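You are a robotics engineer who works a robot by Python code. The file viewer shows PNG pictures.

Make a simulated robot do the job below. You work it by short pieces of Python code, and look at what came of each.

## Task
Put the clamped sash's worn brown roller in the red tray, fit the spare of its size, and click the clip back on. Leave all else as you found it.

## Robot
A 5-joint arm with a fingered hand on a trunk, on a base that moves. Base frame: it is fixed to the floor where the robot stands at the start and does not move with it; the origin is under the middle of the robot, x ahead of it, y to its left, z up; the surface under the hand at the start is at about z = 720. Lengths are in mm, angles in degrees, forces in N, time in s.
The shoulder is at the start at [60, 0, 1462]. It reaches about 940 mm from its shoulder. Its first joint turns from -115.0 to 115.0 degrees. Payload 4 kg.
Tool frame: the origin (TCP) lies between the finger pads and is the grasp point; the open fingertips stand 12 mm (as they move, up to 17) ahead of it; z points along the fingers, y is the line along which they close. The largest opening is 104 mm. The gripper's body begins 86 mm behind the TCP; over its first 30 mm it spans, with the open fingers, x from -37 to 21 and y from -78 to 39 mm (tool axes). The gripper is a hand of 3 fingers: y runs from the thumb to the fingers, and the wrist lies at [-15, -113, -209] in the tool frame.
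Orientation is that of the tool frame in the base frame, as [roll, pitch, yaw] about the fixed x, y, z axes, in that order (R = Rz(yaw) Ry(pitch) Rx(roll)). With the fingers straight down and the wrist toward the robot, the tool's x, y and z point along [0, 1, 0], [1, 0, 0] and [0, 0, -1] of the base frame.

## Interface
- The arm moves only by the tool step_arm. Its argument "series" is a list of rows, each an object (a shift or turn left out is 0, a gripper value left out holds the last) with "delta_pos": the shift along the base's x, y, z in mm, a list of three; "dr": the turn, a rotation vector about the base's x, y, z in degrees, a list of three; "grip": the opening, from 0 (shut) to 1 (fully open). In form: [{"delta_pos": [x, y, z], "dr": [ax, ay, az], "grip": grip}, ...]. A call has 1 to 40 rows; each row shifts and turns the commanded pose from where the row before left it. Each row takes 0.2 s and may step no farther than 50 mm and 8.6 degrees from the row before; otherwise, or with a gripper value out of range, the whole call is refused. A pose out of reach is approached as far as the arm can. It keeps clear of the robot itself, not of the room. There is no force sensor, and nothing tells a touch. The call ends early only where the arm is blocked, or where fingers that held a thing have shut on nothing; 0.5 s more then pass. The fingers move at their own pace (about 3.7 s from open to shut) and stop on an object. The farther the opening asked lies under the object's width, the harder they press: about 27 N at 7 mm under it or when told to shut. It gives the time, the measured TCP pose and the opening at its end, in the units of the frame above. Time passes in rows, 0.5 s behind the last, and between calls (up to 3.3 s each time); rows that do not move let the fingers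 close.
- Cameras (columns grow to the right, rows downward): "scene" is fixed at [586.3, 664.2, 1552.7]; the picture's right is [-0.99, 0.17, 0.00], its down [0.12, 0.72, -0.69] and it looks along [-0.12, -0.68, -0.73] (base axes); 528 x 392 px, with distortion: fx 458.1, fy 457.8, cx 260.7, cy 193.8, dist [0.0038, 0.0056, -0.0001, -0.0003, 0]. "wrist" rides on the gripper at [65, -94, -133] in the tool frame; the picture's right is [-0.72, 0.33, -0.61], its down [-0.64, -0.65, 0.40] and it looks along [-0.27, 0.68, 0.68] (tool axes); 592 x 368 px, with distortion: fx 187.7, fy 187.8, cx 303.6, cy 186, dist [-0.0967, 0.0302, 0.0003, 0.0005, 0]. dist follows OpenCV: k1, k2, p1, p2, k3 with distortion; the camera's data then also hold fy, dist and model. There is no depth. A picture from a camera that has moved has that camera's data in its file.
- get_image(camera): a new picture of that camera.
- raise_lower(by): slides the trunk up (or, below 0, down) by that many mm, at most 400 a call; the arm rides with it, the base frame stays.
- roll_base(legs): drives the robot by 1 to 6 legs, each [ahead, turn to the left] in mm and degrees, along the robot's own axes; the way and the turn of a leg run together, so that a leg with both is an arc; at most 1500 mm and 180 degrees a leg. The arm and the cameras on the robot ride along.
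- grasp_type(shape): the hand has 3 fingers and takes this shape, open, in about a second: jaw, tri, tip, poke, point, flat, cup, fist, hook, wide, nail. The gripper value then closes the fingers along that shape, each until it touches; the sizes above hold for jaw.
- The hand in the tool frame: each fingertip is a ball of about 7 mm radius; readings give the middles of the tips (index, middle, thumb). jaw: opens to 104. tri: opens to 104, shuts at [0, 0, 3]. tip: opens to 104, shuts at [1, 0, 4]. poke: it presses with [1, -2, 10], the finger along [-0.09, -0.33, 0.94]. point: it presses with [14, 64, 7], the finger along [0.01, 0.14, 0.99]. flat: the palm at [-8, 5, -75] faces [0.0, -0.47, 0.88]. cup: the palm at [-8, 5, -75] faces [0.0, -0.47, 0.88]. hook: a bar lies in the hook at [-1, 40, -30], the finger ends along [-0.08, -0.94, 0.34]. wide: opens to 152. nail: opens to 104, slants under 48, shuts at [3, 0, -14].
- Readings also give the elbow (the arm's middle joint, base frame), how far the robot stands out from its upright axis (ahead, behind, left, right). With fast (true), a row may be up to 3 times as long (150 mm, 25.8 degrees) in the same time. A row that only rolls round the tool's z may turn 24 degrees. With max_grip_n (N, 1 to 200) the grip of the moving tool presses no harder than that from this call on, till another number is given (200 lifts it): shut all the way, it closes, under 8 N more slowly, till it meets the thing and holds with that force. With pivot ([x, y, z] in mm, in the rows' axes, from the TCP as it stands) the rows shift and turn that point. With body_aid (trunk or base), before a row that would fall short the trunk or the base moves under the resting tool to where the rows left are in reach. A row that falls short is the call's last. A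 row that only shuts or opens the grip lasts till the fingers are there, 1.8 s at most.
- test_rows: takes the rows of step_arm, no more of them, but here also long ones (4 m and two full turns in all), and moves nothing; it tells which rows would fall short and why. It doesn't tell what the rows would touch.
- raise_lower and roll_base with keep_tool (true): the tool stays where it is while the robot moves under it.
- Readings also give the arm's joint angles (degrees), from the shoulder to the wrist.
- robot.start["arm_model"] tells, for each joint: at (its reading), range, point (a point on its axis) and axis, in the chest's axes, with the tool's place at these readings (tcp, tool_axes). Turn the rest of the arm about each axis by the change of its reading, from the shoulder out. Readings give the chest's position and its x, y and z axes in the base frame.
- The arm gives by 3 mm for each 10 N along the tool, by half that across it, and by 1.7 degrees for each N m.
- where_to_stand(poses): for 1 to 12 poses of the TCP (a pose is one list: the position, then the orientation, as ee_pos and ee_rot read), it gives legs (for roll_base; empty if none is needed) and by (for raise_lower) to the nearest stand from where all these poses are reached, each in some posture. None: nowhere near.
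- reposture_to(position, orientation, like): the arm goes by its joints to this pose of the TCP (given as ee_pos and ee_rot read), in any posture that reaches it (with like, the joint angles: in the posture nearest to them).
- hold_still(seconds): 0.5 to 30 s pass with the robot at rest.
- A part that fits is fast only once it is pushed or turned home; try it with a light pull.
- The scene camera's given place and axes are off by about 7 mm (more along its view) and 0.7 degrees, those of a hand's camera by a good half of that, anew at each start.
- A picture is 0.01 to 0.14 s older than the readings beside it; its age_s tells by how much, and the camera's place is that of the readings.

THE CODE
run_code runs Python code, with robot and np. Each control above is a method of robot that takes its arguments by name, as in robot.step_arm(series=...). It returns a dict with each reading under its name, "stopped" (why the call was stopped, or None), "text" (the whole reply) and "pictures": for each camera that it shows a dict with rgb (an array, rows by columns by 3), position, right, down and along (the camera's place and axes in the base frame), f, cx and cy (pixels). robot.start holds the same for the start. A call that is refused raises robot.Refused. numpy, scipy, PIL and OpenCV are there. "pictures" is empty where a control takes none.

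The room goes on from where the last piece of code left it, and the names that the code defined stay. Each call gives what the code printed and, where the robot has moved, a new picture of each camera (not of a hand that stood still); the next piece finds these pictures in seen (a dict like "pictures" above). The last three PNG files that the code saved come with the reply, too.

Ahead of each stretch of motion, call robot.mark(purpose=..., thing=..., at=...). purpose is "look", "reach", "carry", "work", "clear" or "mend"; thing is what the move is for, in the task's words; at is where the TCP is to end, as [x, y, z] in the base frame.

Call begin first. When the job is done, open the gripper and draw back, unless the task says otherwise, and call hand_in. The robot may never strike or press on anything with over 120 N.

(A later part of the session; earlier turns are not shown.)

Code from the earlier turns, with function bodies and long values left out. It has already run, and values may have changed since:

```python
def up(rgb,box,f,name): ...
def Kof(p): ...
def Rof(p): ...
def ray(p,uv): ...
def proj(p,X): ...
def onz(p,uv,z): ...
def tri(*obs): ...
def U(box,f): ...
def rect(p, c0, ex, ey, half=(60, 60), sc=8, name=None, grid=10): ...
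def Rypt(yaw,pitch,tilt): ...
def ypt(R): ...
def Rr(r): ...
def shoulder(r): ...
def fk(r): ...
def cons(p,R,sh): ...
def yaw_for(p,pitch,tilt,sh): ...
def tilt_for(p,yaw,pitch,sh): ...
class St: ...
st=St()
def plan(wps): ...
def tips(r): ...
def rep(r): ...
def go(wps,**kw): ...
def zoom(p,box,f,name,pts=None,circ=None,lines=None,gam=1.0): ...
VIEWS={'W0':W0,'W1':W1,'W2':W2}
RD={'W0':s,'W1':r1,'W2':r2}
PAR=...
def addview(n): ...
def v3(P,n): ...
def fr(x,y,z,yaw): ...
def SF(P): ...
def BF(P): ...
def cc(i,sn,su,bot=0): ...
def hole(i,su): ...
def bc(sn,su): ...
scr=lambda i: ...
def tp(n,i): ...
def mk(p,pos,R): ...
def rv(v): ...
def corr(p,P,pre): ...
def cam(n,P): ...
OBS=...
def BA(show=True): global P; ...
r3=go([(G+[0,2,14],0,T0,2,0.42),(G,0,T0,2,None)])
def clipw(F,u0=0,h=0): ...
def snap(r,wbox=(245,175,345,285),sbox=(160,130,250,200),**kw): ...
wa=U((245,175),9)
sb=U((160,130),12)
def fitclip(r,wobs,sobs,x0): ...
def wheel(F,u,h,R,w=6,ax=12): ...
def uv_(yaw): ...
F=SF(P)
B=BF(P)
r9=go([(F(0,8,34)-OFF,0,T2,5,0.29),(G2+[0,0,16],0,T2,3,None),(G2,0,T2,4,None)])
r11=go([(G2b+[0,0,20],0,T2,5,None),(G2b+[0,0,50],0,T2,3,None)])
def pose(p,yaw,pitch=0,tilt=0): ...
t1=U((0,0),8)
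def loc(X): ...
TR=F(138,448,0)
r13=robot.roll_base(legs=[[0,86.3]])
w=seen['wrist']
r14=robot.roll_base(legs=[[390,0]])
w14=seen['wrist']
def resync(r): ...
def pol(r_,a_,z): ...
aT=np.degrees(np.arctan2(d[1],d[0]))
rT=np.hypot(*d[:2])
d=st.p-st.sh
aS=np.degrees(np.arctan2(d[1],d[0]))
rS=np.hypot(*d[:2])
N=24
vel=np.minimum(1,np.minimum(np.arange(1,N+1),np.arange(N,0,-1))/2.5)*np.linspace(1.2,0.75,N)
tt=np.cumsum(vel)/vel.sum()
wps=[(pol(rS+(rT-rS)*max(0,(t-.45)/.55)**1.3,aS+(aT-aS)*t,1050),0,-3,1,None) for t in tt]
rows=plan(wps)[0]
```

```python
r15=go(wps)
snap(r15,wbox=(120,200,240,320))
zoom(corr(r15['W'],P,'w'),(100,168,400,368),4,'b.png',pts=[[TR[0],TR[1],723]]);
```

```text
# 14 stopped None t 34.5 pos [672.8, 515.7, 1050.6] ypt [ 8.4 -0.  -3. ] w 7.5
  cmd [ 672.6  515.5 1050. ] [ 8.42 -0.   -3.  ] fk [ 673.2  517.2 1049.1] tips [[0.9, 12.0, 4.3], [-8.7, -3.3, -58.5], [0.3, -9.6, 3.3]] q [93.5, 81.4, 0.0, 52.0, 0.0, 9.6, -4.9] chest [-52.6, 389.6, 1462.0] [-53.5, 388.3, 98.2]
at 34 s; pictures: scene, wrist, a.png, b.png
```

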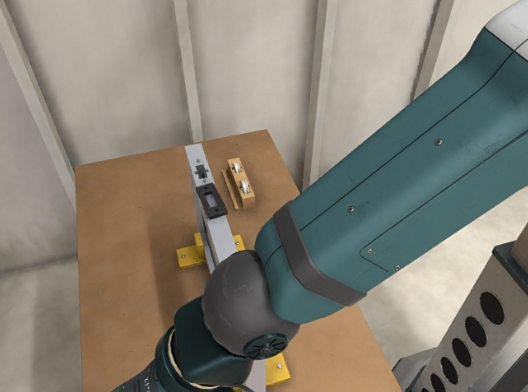

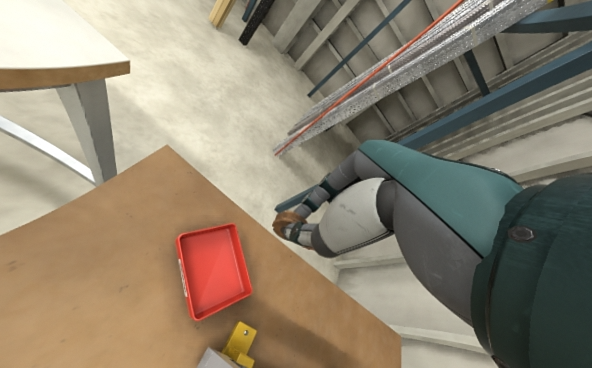

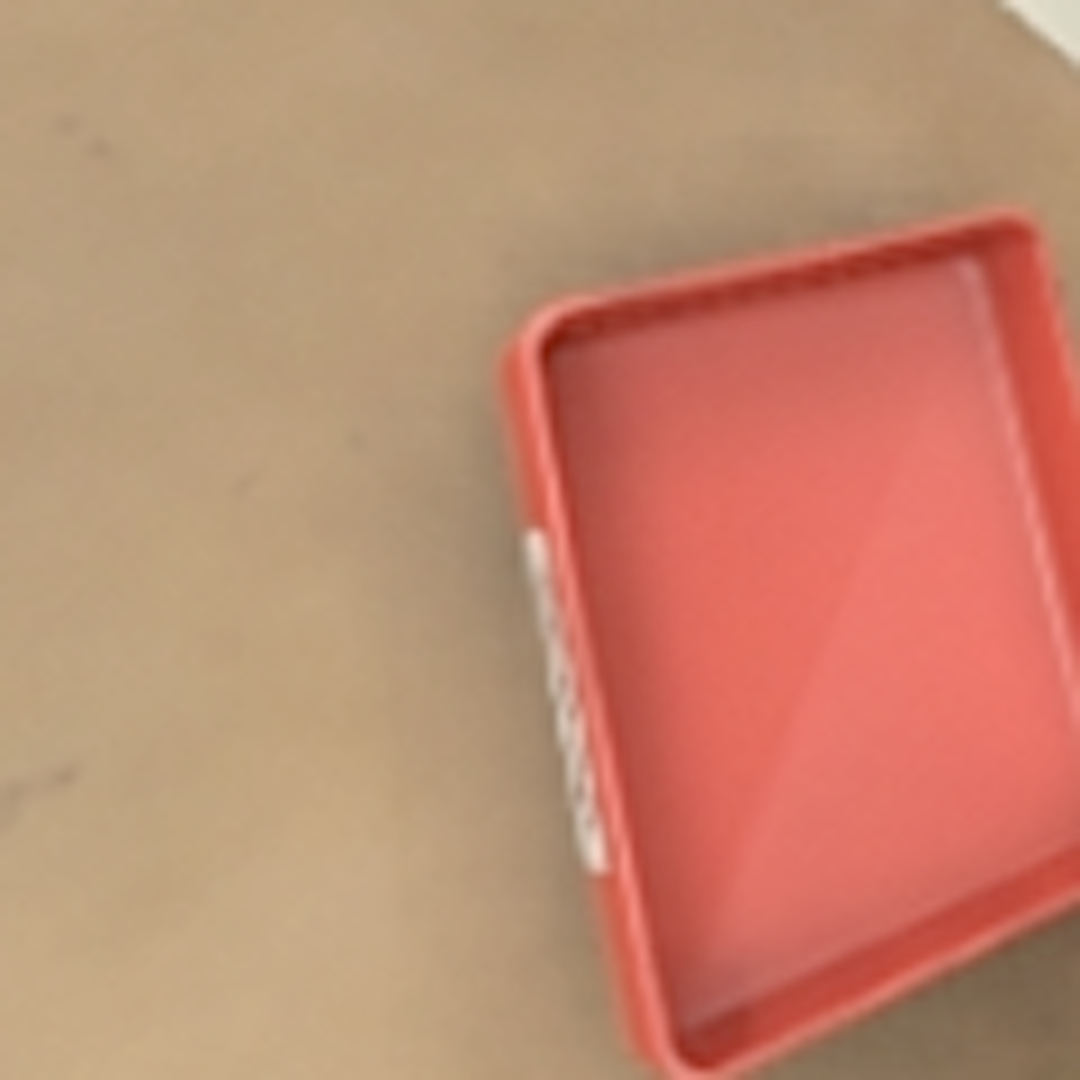

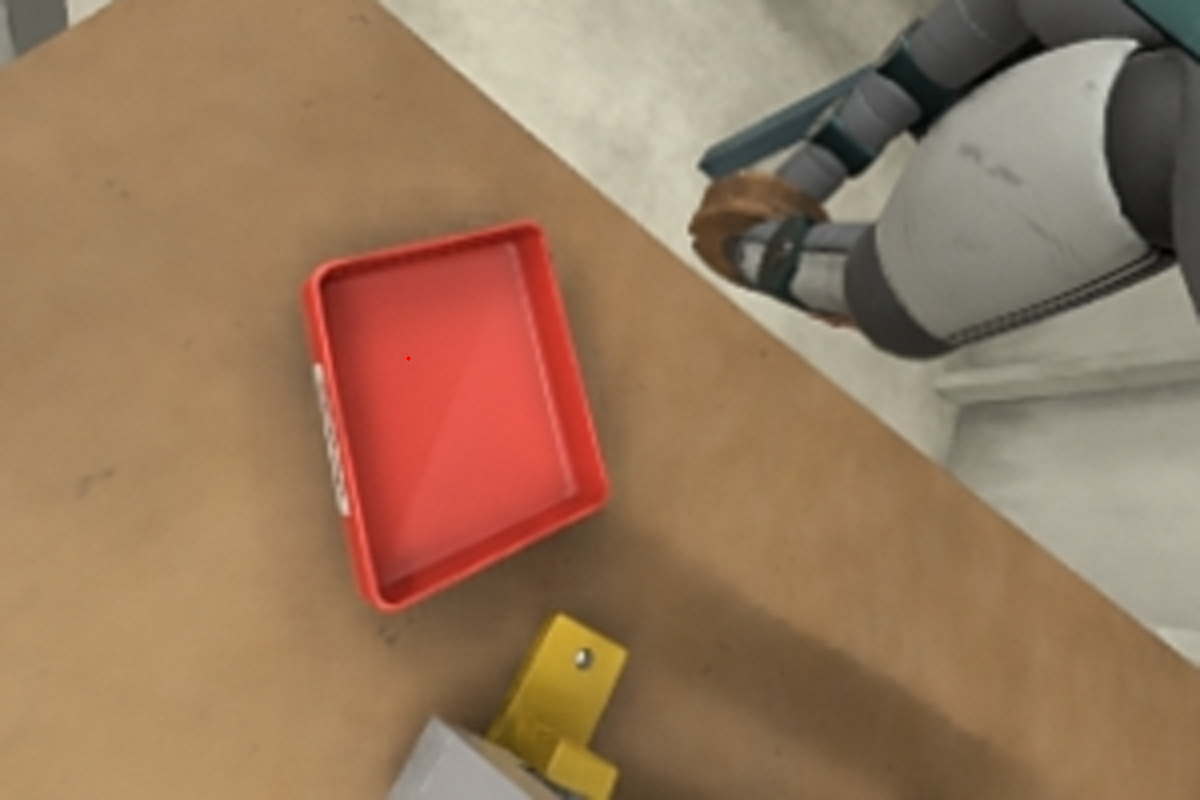

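```python
r16=robot.raise_lower(by=-270);st.p=st.p+[0,0,-270];rep(r16);resync(r16)
r17=go([([st.p[0],st.p[1],762],0,-3,2,None),([st.p[0],st.p[1],755],0,-3,2,None)])
zoom(corr(robot.get_image(camera='wrist')['pictures']['wrist'],P,'w'),(200,130,400,330),5,'a.png');
```

```text
# 15 stopped None t 38.7 pos [673.5, 516.7, 779.3] ypt [ 8.4 -0.  -3. ] w 7.9
  cmd [672.6 515.5 780. ] [ 8.42 -0.   -3.  ] fk [673.1 516.9 779.5] tips [[1.2, 11.9, 4.6], [-8.7, -3.3, -58.5], [0.9, -8.9, 2.4]] q [93.4, 81.6, 0.0, 51.8, 0.0, 9.5, -5.0] chest [-53.0, 388.0, 1193.4] [-53.5, 388.2, 98.2]
sync [673.3 516.8 779.4] [ 8.43 -0.01 -3.01] [ 8.44 -0.01 -3.01] shoulder [ -61.2  447.4 1193.4] [-598.5  475.3  195. ]
# 16 stopped None t 39.9 pos [674.2, 515.1, 758.1] ypt [ 8.4 -0.  -3. ] w 7.9
  cmd [673.3 516.8 755. ] [ 8.43 -0.   -3.  ] fk [673.5 515.7 756.4] tips [[1.2, 11.9, 4.6], [-8.7, -3.3, -58.5], [0.9, -8.9, 2.4]] q [93.5, 85.6, 0.0, 47.7, 0.0, 9.6, -5.0] chest [-53.1, 388.0, 1193.4] [-53.5, 388.3, 98.2]
at 40 s; pictures: scene, wrist, a.png
```

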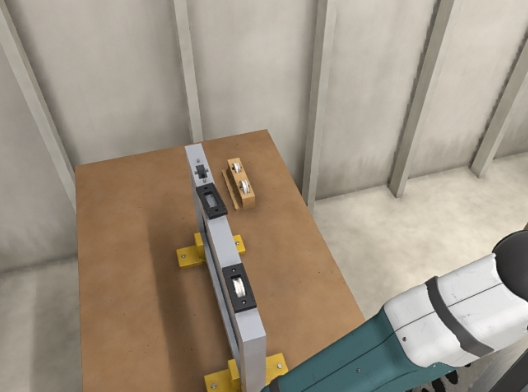

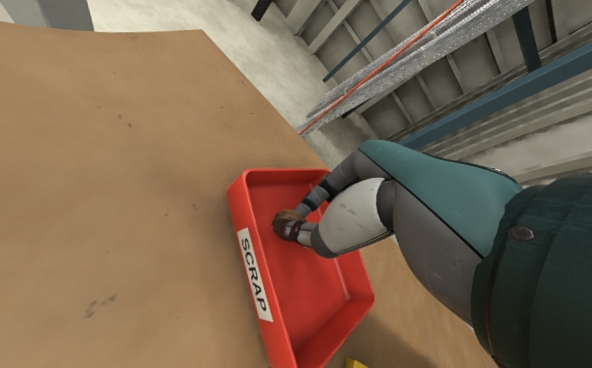

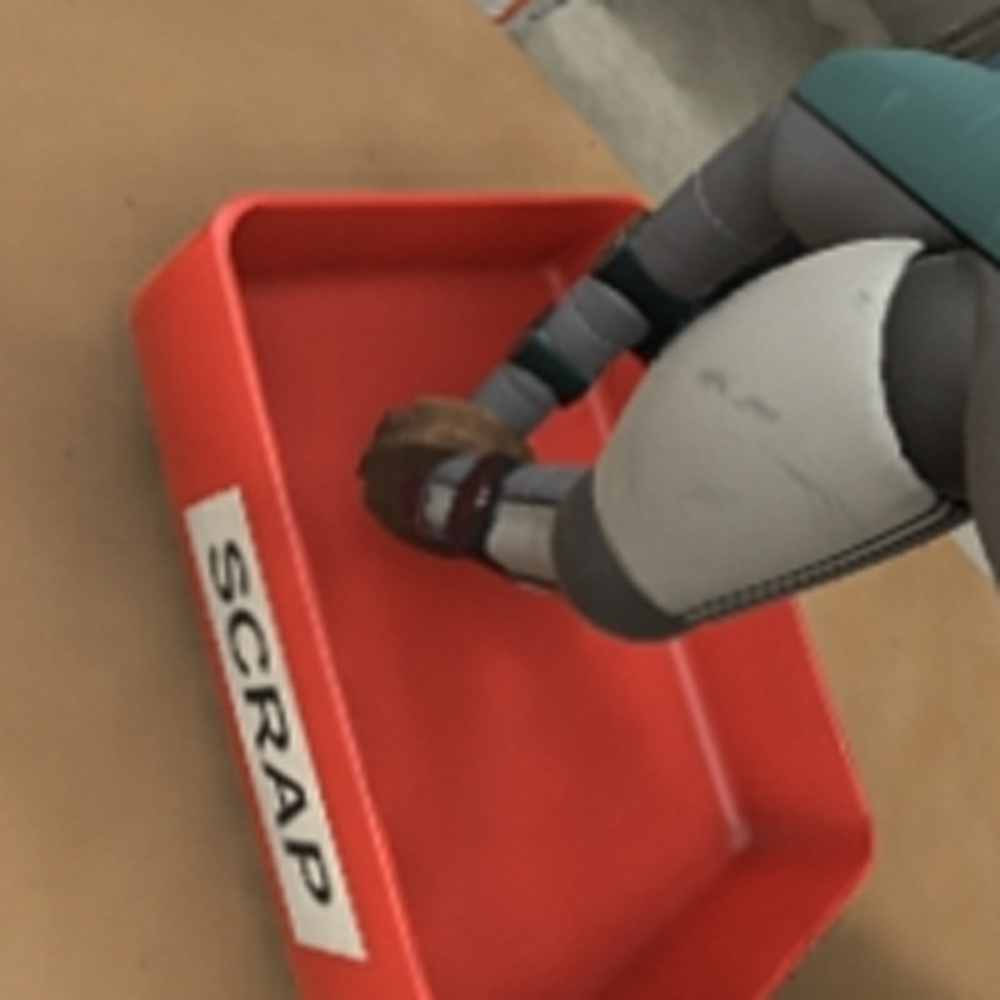

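```python
Q=F(-122,440,0);Q[2]=850
robot.mark(purpose='clear',thing='worn brown roller',at=[float(x) for x in Q.round()])
p0=st.p.copy();M=F(115,448,0);M[2]=815
r18=go([(p0,0,-3,1,0.29),(p0+[0,0,30],0,-3,2,None),(M,0,-3,1,None),(Q,0,-3,6,None)])
zoom(robot.get_image(camera='wrist')['pictures']['wrist'],(230,90,370,230),7,'a.png');
```

```text
# 17 stopped None t 43.2 pos [416.0, 473.2, 850.3] ypt [ 5.62  0.3  -3.  ] w 29.8
  cmd [415.8 474.  850. ] [ 5.72 -0.   -3.  ] fk [414.5 474.2 850. ] tips [[0.3, 22.2, 3.2], [-9.4, -3.8, -48.1], [-0.3, -22.5, 2.9]] q [96.1, 45.7, 0.0, 125.1, 0.0, -28.1, -4.9] chest [-53.0, 388.0, 1193.3] [-53.5, 388.2, 98.2]
at 43 s; pictures: scene, wrist, a.png
```

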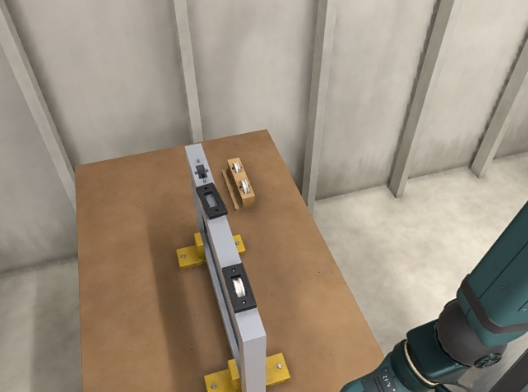

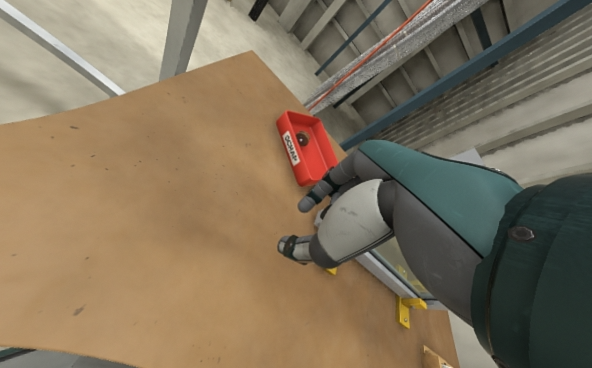

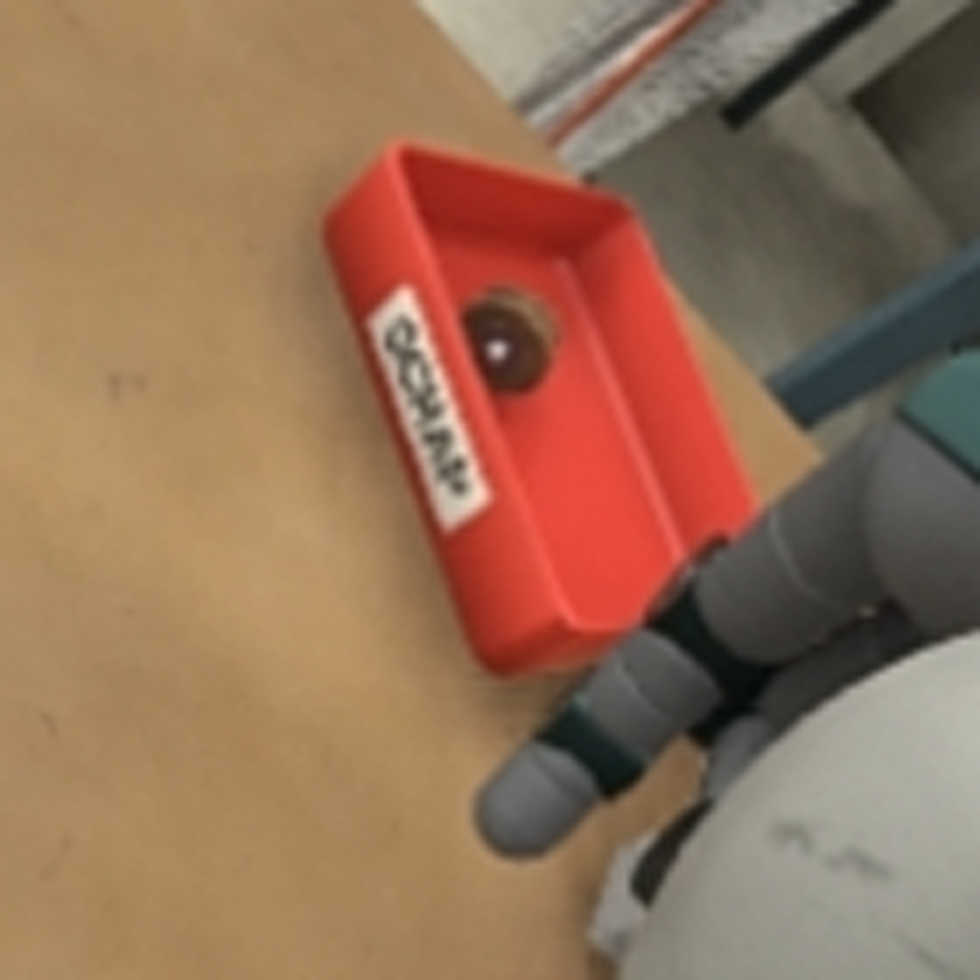

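```python
SP=B(0,-35.5,11)
robot.mark(purpose='reach',thing='spare roller of the same size (the smaller one)',at=[float(x) for x in SP.round()])
r19=robot.roll_base(legs=[[-497,0]]);rep(r19);resync(r19)
snap(r19,wbox=(300,260,420,368),sbox=(200,145,290,225),lines=[[B(n*P['bW']/2,u*P['bL']/2,0) for n,u in[(1,1),(1,-1),(-1,-1),(-1,1),(1,1)]]])
print(tilt_for(SP,7.5,0,st.sh),tilt_for(F(0,0,4),7.5,0,st.sh))
```

```text
# 18 stopped None t 46.1 pos [484.8, -18.2, 850.3] ypt [ 5.81  0.2  -3.  ] w 29.8
  cmd [415.8 474.  850. ] [ 5.72 -0.   -3.  ] fk [484.3 -17.6 849.9] tips [[0.3, 22.2, 3.2], [-9.4, -3.8, -48.1], [-0.3, -22.5, 2.9]] q [96.1, 45.8, 0.0, 124.8, 0.0, -27.8, -4.9] chest [15.8, -104.9, 1193.5] [15.4, -109.1, 97.9]
sync [484.5 -17.9 850.1] [ 5.83  0.14 -3.  ] [ 5.83  0.14 -3.  ] shoulder [   7.4  -45.5 1193.5] [-594.1  -22.4  195.1]
-19.284878425717476 0.43654251128436505
at 46 s; pictures: scene, wrist, a.png, b.png
```

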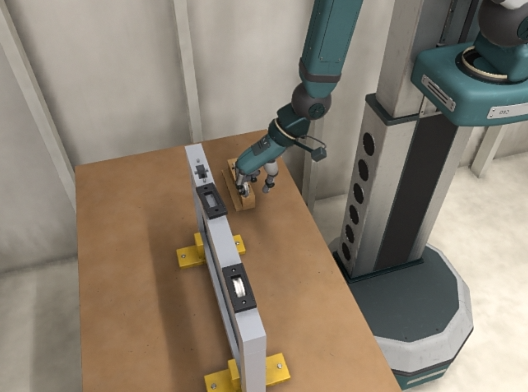

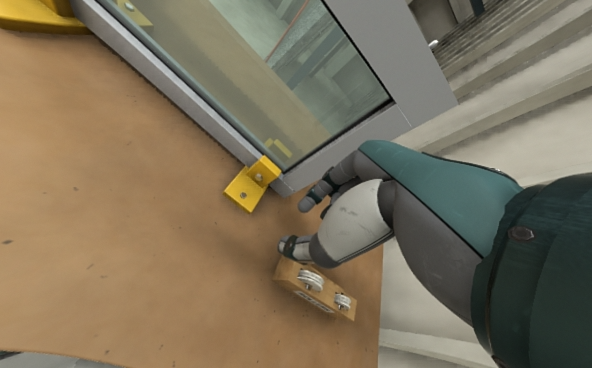

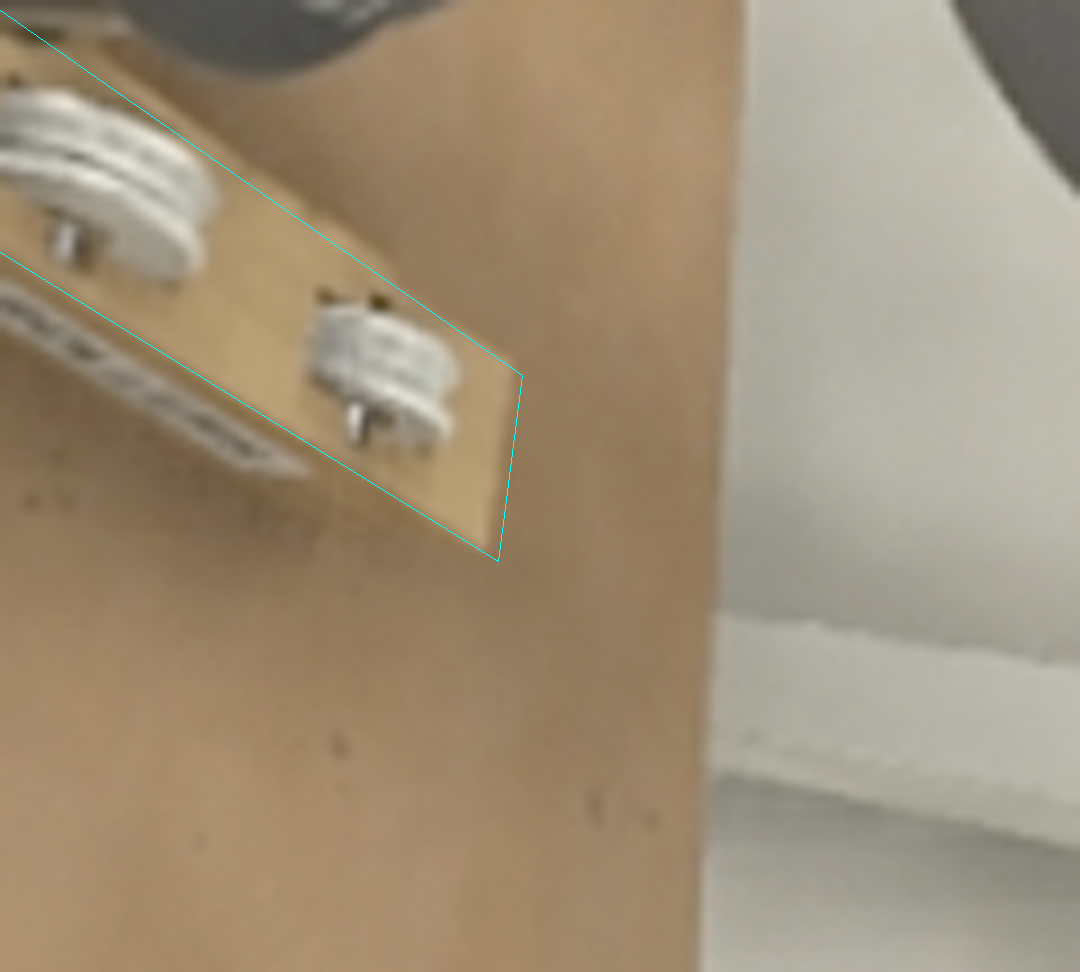

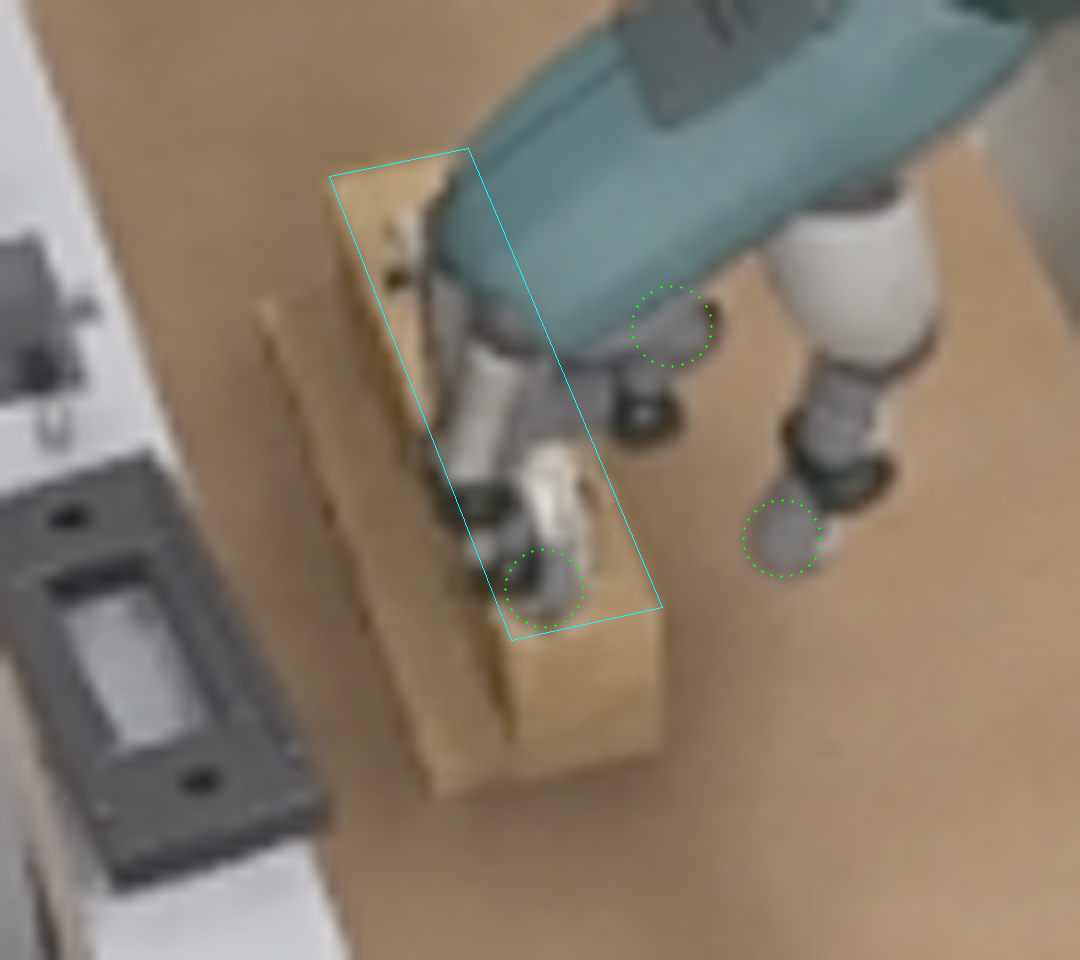

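```python
TS=tilt_for(SP,7.5,0,st.sh)
r20=go([(B(0,-5,62),0,TS+2,5,None),(B(0,-31,38),0,TS,3,None)])
blk=lambda B:[[B(n*P['bW']/2,u*P['bL']/2,0) for n,u in[(1,1),(1,-1),(-1,-1),(-1,1),(1,1)]]]
snap(r20,wbox=(180,140,330,290),sbox=(200,135,290,225))
zoom(corr(r20['W'],P,'w'),(180,140,330,290),7,'a.png',gam=.8)
zoom(r19['W'],(265,245,365,330),10,'c.png',gam=.8);
```

```text
# 19 stopped None t 47.9 pos [501.8, -174.7, 812.6] ypt [  8.21  -0.29 -18.  ] w 29.8
  cmd [ 503.9 -190.   801. ] [  7.96  -0.   -19.28] fk [ 502.1 -175.4  812.8] tips [[0.3, 22.2, 3.2], [-9.4, -3.8, -48.1], [-0.3, -22.5, 2.9]] q [112.3, 54.2, 0.0, 117.1, 0.0, -31.7, -28.6] chest [15.9, -105.3, 1193.6] [15.3, -108.9, 97.9]
at 48 s; pictures: scene, wrist, b.png, a.png, c.png
```

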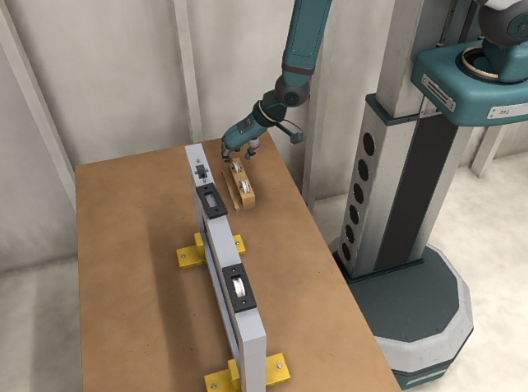

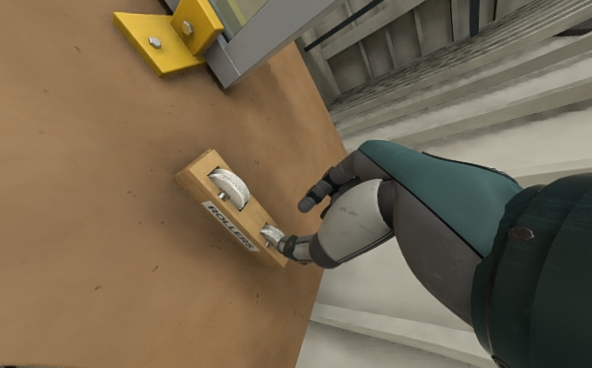

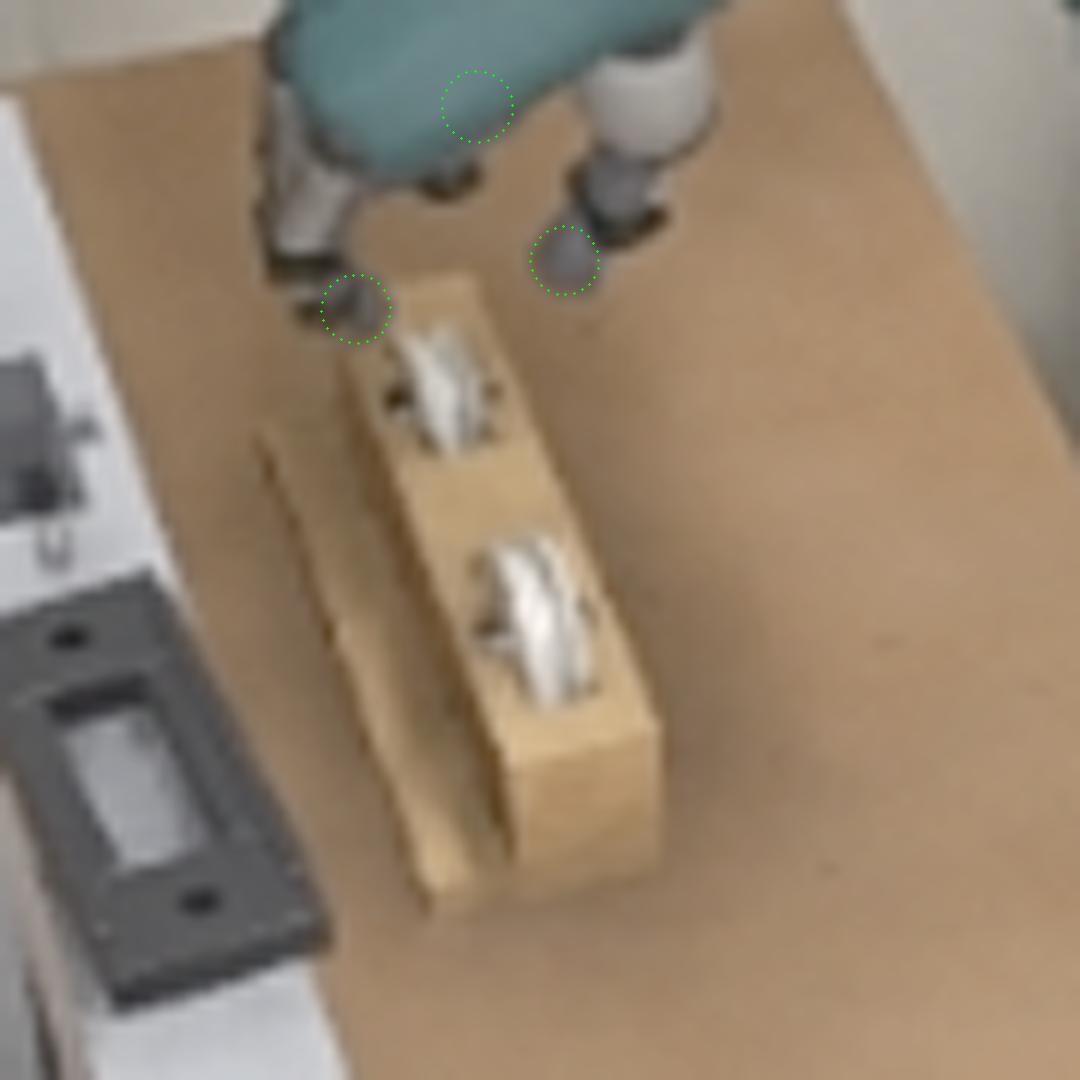

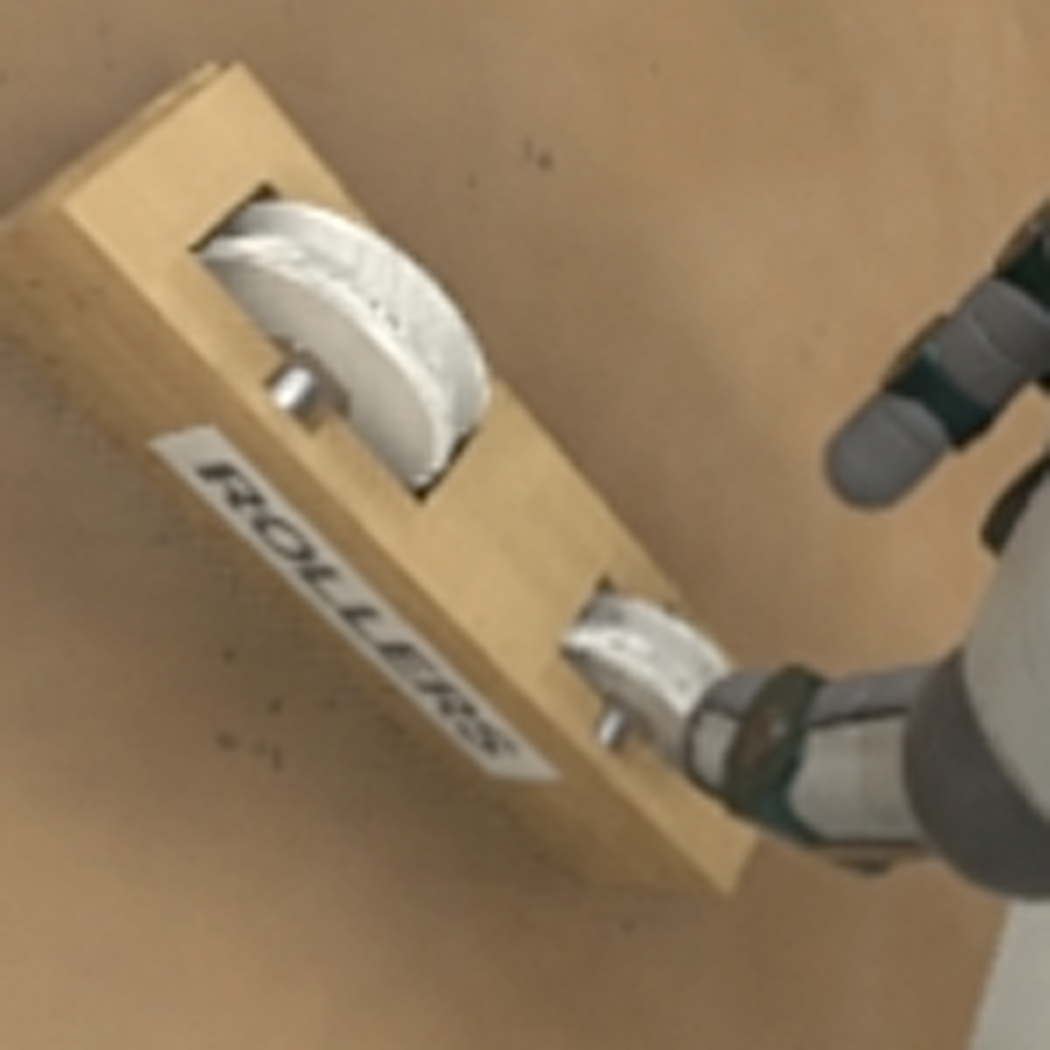

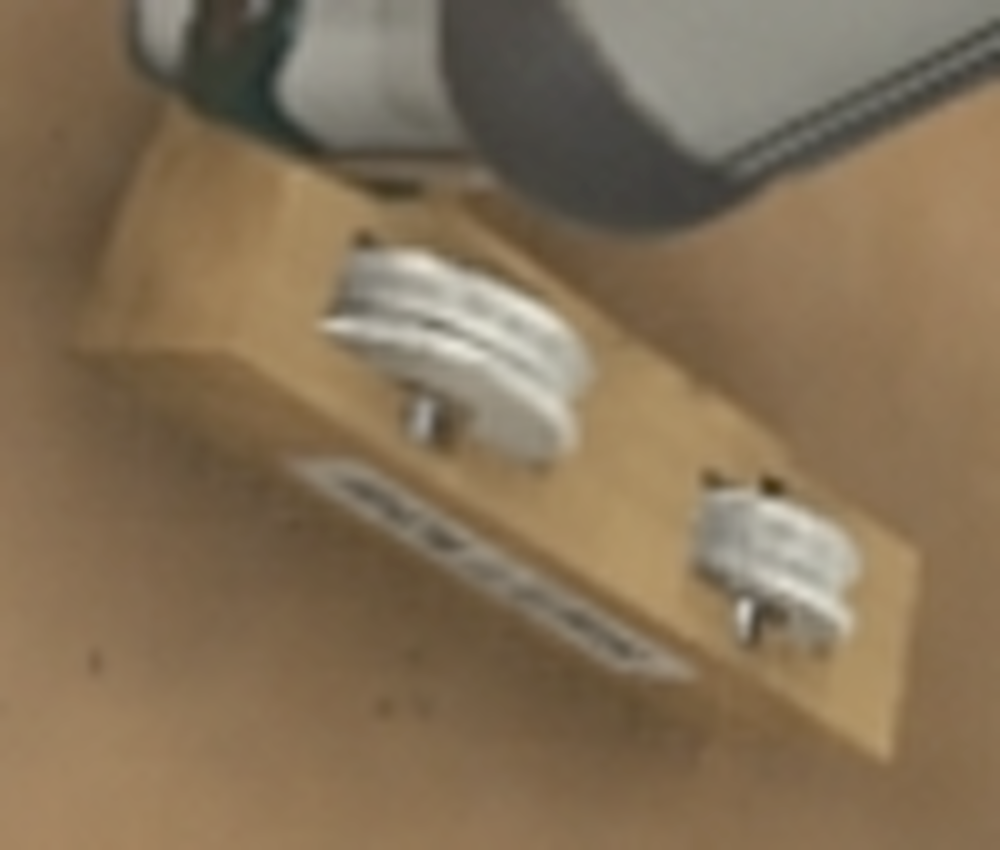

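```python
print(r20['text'].split('\n')[-2:])
def addv(n,r):
    VIEWS[n]=r['W'];RD[n]=r
    for k in 'xyz': PAR[n+'p'+k]=(0,.7);PAR[n+'r'+k]=(0,.12)
for n,r in(('W19',r19),('W20',r20),('W11',r11),('W3',r3),('W9',r9)): addv(n,r)
for n in VIEWS:
    d=(fk(RD[n])[0]-np.array(RD[n]['ee_pos']))*.55
    for i,k in enumerate('xyz'): PAR[n+'p'+k]=(d[i],.55)
PAR.update(pl=(18,3),pw=(7.2,2),su=(-36,5),sl=(18,3),lu=(36,5),ll=(23,3))
bp=lambda u,l,sn,su:(lambda P:BF(P)(sn*P['pw'],P[u]+su*P[l],0))
pk=lambda sn,su:(lambda P:SF(P)(sn*P['pw'],su*P['pl'],-P['T']))
e20=U((180,140),7);e19=U((265,245),10);s11=U((160,120),12);s20=U((200,135),12);s19=U((200,145),12)
OBS+=[('W20',e20(62,204),bc(-1,1),.4),('W20',e20(240,61),bc(1,1),.4),('W20',e20(731,895),bc(-1,-1),.4),
('W20',e20(188,248),bp('lu','ll',-1,1),.4),('W20',e20(268,181),bp('lu','ll',1,1),.4),('W20',e20(421,502),bp('lu','ll',-1,-1),.4),
('W20',e20(605,575),bp('su','sl',1,1),.4),('W20',e20(556,648),bp('su','sl',-1,1),.5),('W20',(154.5,41.5),scr(1),1.2),('W20',e20(872,462),tp('W20',0),.6),
('W19',e19(232,347),bc(-1,1),.6),('W19',e19(890,765),bc(-1,-1),.4),('W19',e19(921,552),bc(1,-1),.4),('W19',e19(706,468),bp('su','sl',1,1),.5),('W19',e19(361,229),bp('lu','ll',1,1),.5),('W19',(243.3,194.7),scr(1),1),
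('W11',wa(111,406),pk(1,1),.3),('W11',wa(49,501),pk(-1,1),.3),('W11',wa(271,673),pk(-1,-1),.3),('W11',wa(317,577),pk(1,-1),.4),
('W11',t1(198,510),cc(1,-1,-1),.6),('W11',t1(696,489),cc(1,1,-1),.6),('W11',t1(260,596),cc(1,-1,-1,1),.6),('W11',t1(714,555),cc(1,1,-1,1),.6),
('W3',wa(113,342),cc(2,-1,1,1),.4),('W3',wa(305,90),cc(2,1,1),.4),('W3',wa(299,257),hole(2,1),.3),
('W9',wa(326,303),pk(1,1),.4),('W9',wa(262,414),pk(-1,1),.4),('W9',wa(539,281),tp('W9',0),.6),
('S',s11(429,551),pk(1,-1),.4),('S',s11(522,533),pk(-1,-1),.4),('S',s11(472,708),pk(1,1),.4),('S',s11(568,688),pk(-1,1),.4),
('S',s20(565,263),tp('W20',2),.5),('S',s19(786,541),tp('W19',2),.5),('S',sb(641,424),tp('W9',2),.5),('S',sb(347,487),tp('W9',0),.5)]
P_old=dict(P);BA();F=SF(P);B=BF(P)
r21=robot.roll_base(legs=[[0,-5]],keep_tool=True);rep(r21);resync(r21);print(r21['text'].split('\n')[-1])
```

```text
['chest position: [15.9, -105.3, 1193.6]', 'chest axes: [[-0.1398, 0.9902, 0.0], [-0.9902, -0.1398, 0.0001], [0.0001, 0.0, 1.0]]']
x=593.69(0.53) y=53.45(0.48) z=998.49(0.64) yaw=7.44(0.16) L=73.69(0.37) Wd=31.19(0.20) D=259.53(1.01) T=8.01(0.21) H=28.01(0.18) bx=500.41(0.82) by=-161.19(0.90) bz=760.83(1.03) byaw=7.55(0.21) bL=147.87(0.89) bW=32.01(0.39) s1x=534.86(1.02) s1y=25.30(0.94) s2x=495.35(1.38) s2y=322.73(1.32) sz=733.54(1.23) spx=-0.10(2.11) srx=0.94(0.13) wpx=-1.17(0.56) wrx=-0.47(0.13) spy=4.93(1.95) sry=-0.09(0.13) wpy=-0.91(0.53) wry=0.17(0.16) spz=-9.99(3.21) srz=0.10(0.21) wpz=2.79(0.94) wrz=-0.61(0.14) pl=18.12(0.20) pw=7.48(0.13) su=-36.24(2.60) sl=17.91(2.58) lu=37.27(0.42) ll=23.10(0.28)
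rms 0.8259211751822098 [(19, 'W0', [1.6, -0.5]), (28, 'W1', [1.6, -1.2]), (45, 'W2', [2.9, -1.0]), (68, 'W20', [-0.5, -1.3])]
# 20 stopped None t 49.8 pos [501.7, -174.4, 812.5] ypt [  8.1  -0.  -18.2] w 29.8
  cmd [ 503.9 -190.   801. ] [  7.96  -0.   -19.28] fk [ 502.7 -174.5  813.3] tips [[0.3, 22.2, 3.2], [-9.4, -3.8, -48.1], [-0.3, -22.5, 2.9]] q [107.4, 54.0, 0.0, 118.2, 0.0, -33.0, -28.6] chest [15.9, -105.4, 1193.6] [14.2, -106.0, 93.2]
sync [ 502.2 -174.5  812.9] [  8.11   0.07 -18.21] [  8.14   0.07 -18.21] shoulder [  12.7  -45.5 1193.6] [-588.9  -22.9  195.1]
chest axes: [[-0.0534, 0.9986, 0.0001], [-0.9986, -0.0534, 0.0001], [0.0001, -0.0001, 1.0]]
at 50 s; pictures: scene, wrist
```

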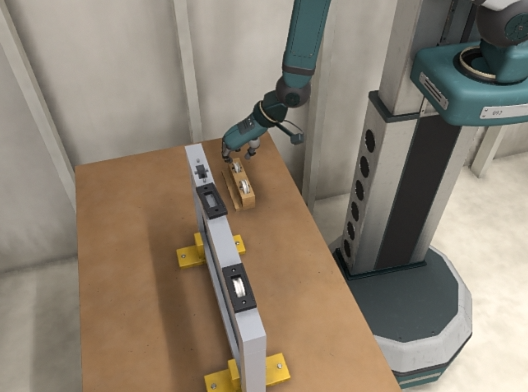

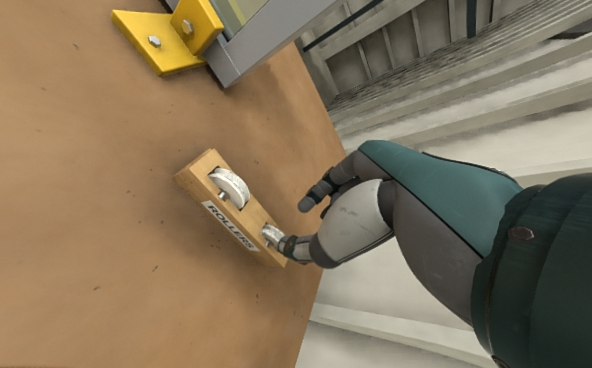

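```python
SP=B(-0.3,-37+1.1+1.2,11.3);TS=tilt_for(SP,7.5,0,st.sh);print(SP,TS)
robot.mark(purpose='reach',thing='spare roller of the same size (the smaller one)',at=[float(x) for x in SP.round()])
r22=go([(B(-0.3,-31,30),0,TS,2,None),(SP,0,TS,4,None)])
snap(r22,sbox=(205,130,275,190),lines=wheel(B,-37,-4,16)+blk(B));print(tips(r22).round(1))
```

```text
[ 504.67554478 -195.62470791  772.13490644] -19.534760724605164
# 21 stopped None t 51.3 pos [504.3, -196.2, 772.2] ypt [  7.6  -0.  -19.5] w 29.8
  cmd [ 504.7 -195.6  772.1] [  7.5   -0.   -19.53] fk [ 504.1 -195.6  772.2] tips [[0.3, 22.2, 3.2], [-9.4, -3.8, -48.1], [-0.3, -22.5, 2.9]] q [109.5, 61.3, 0.0, 113.1, 0.0, -35.6, -30.5] chest [15.8, -105.4, 1193.6] [14.2, -106.0, 93.2]
[[ 526.4 -194.   769.1]
 [ 499.6 -189.6  820.7]
 [ 482.2 -200.4  769.6]]
at 51 s; pictures: scene, wrist, a.png, b.png
```

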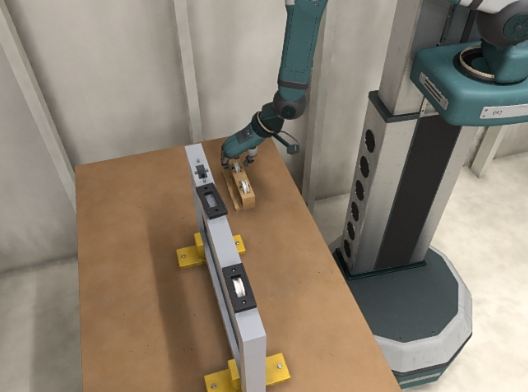

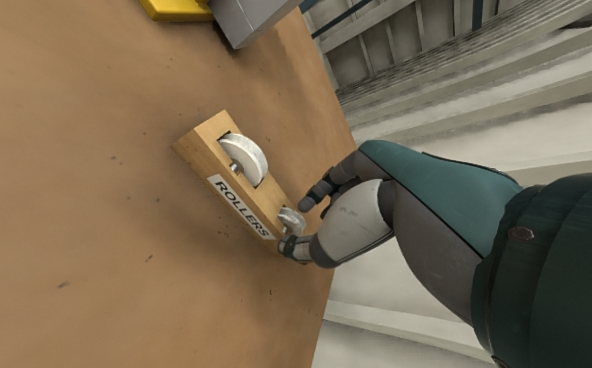

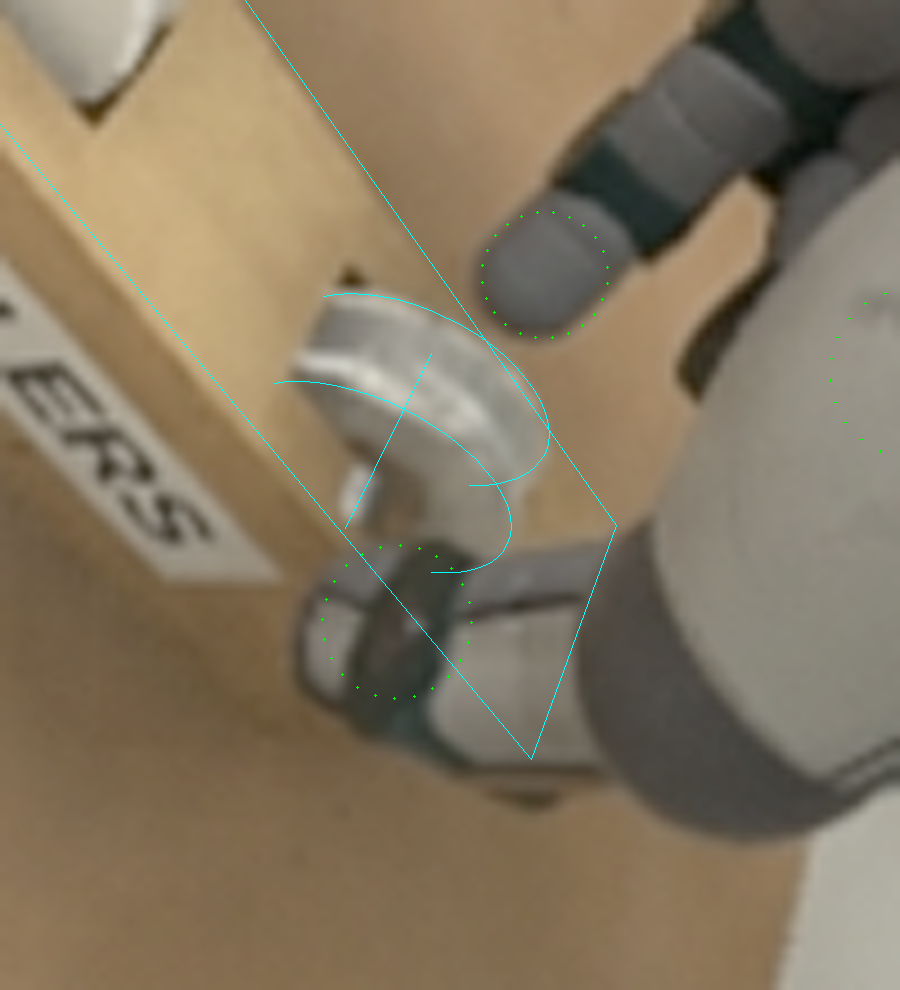

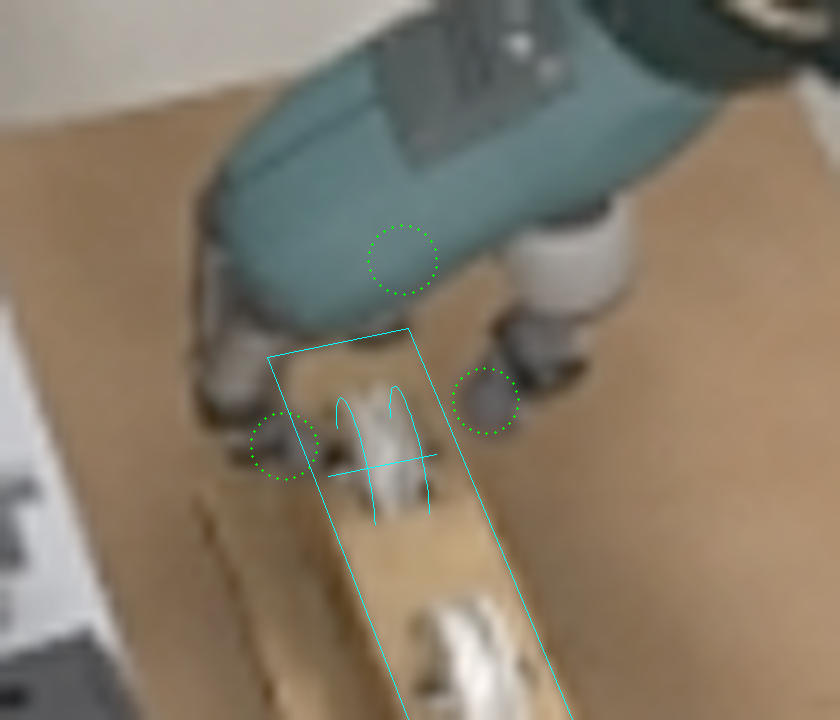

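```python
SPb=SP+[0.3,0,-0.5]
r23=go([(SPb,0,TS,1,0.2),(SPb,0,TS,1,0.0),(SPb,0,TS,2,None)],max_grip_n=12)
snap(r23,sbox=(205,130,275,190),lines=wheel(B,-37,-4,16)+blk(B));print(tips(r23).round(1))
```

```text
# 22 stopped None t 53.8 pos [503.8, -197.8, 772.4] ypt [  7.43  -0.19 -19.4 ] w 16.3
  cmd [ 505.  -195.6  771.6] [  7.51  -0.   -19.53] fk [ 502.4 -195.2  771.5] tips [[1.0, 10.8, 2.3], [-8.4, -4.0, -56.8], [0.2, -9.8, 3.0]] q [109.5, 61.3, 0.0, 113.2, 0.0, -35.4, -30.6] chest [15.5, -105.4, 1193.5] [14.2, -106.0, 93.2]
[[ 514.5 -196.2  769.9]
 [ 498.6 -187.4  828.8]
 [ 494.2 -199.9  769.5]]
at 54 s; pictures: scene, wrist, a.png, b.png
```

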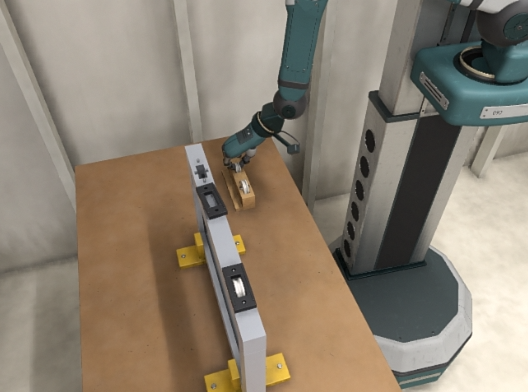

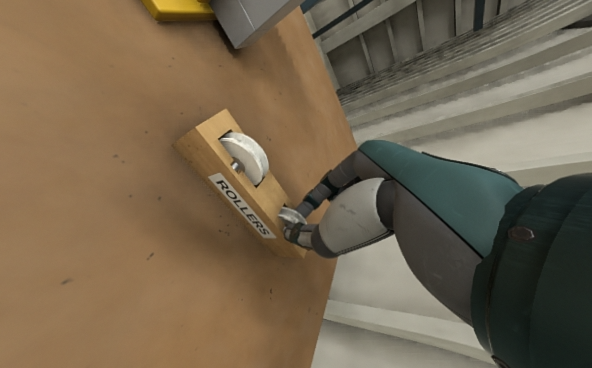

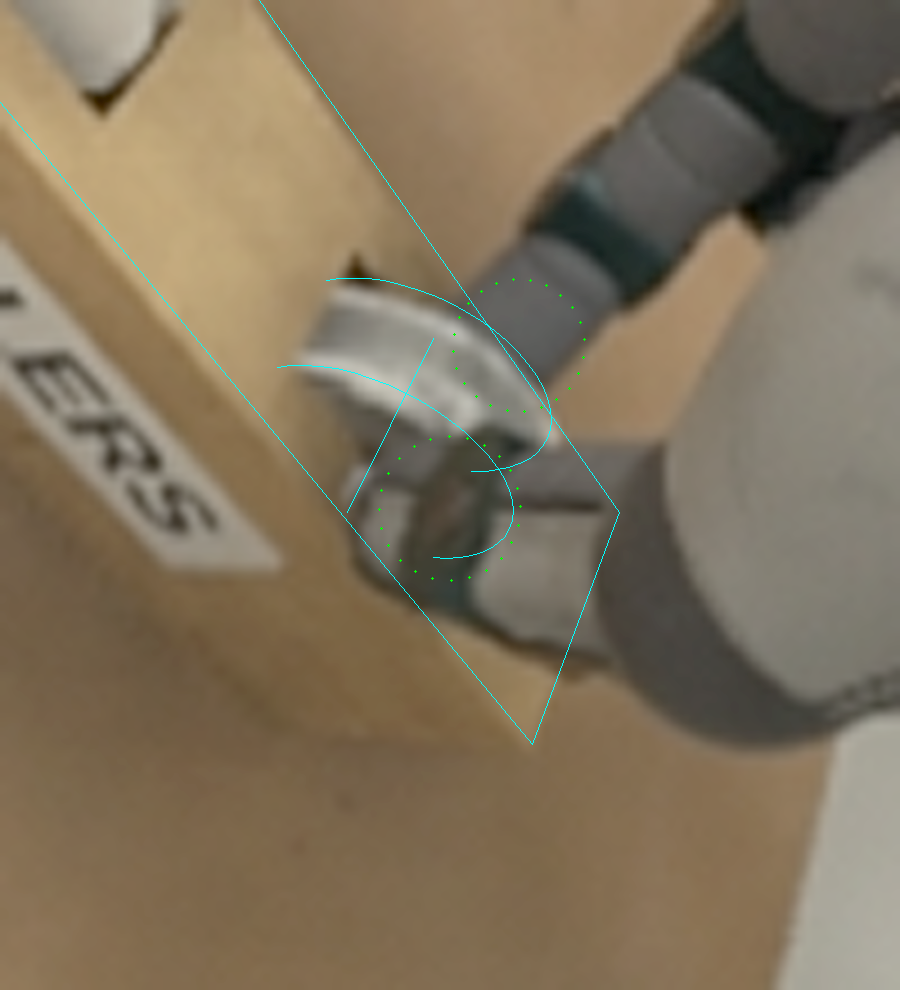

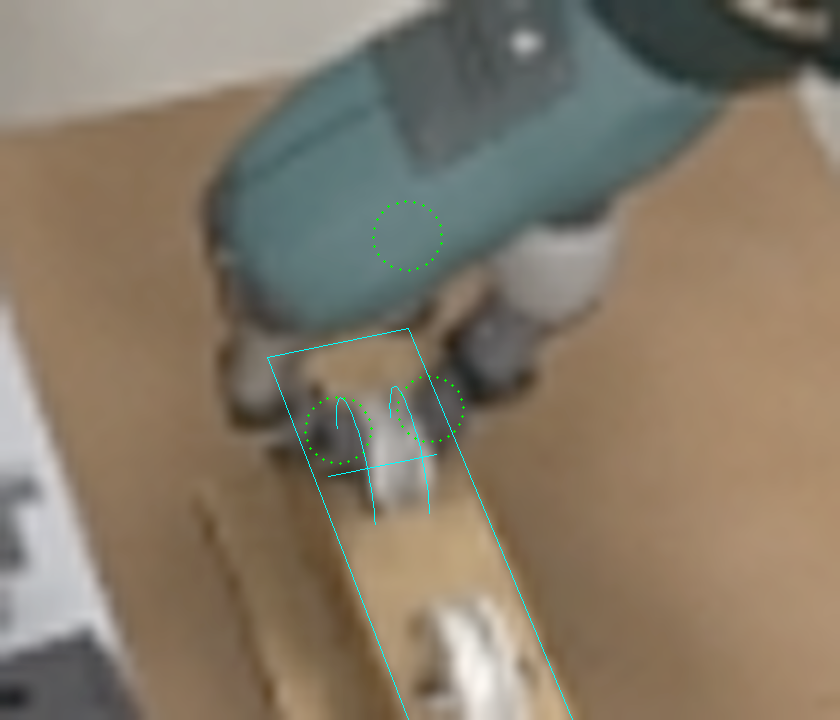

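```python
robot.mark(purpose='carry',thing='spare roller (to the sash pocket)',at=[594,53,1002])
r24=go([(SPb+[-0.5,0,20],0,TS,5,None),(SPb+[-0.5,0,50],0,TS,2,None)])
snap(r24,sbox=(205,115,275,190),lines=wheel(B,-37,-4+50,16)+blk(B));print(tips(r24).round(1))
```

```text
# 23 stopped None t 55.7 pos [504.1, -196.8, 821.3] ypt [  7.6  -0.  -19.7] w 11.0
  cmd [ 504.5 -195.6  821.6] [  7.49  -0.   -19.53] fk [ 504.  -195.5  821.5] tips [[0.5, 14.4, 3.6], [-8.0, -2.1, -58.2], [0.6, -8.8, 3.4]] q [109.5, 53.0, 0.0, 117.8, 0.0, -32.0, -30.5] chest [16.0, -105.4, 1193.5] [14.2, -106.0, 93.2]
[[ 518.5 -195.6  817.7]
 [ 500.4 -185.1  878.8]
 [ 495.5 -198.5  817.9]]
at 56 s; pictures: scene, wrist, a.png, b.png
```

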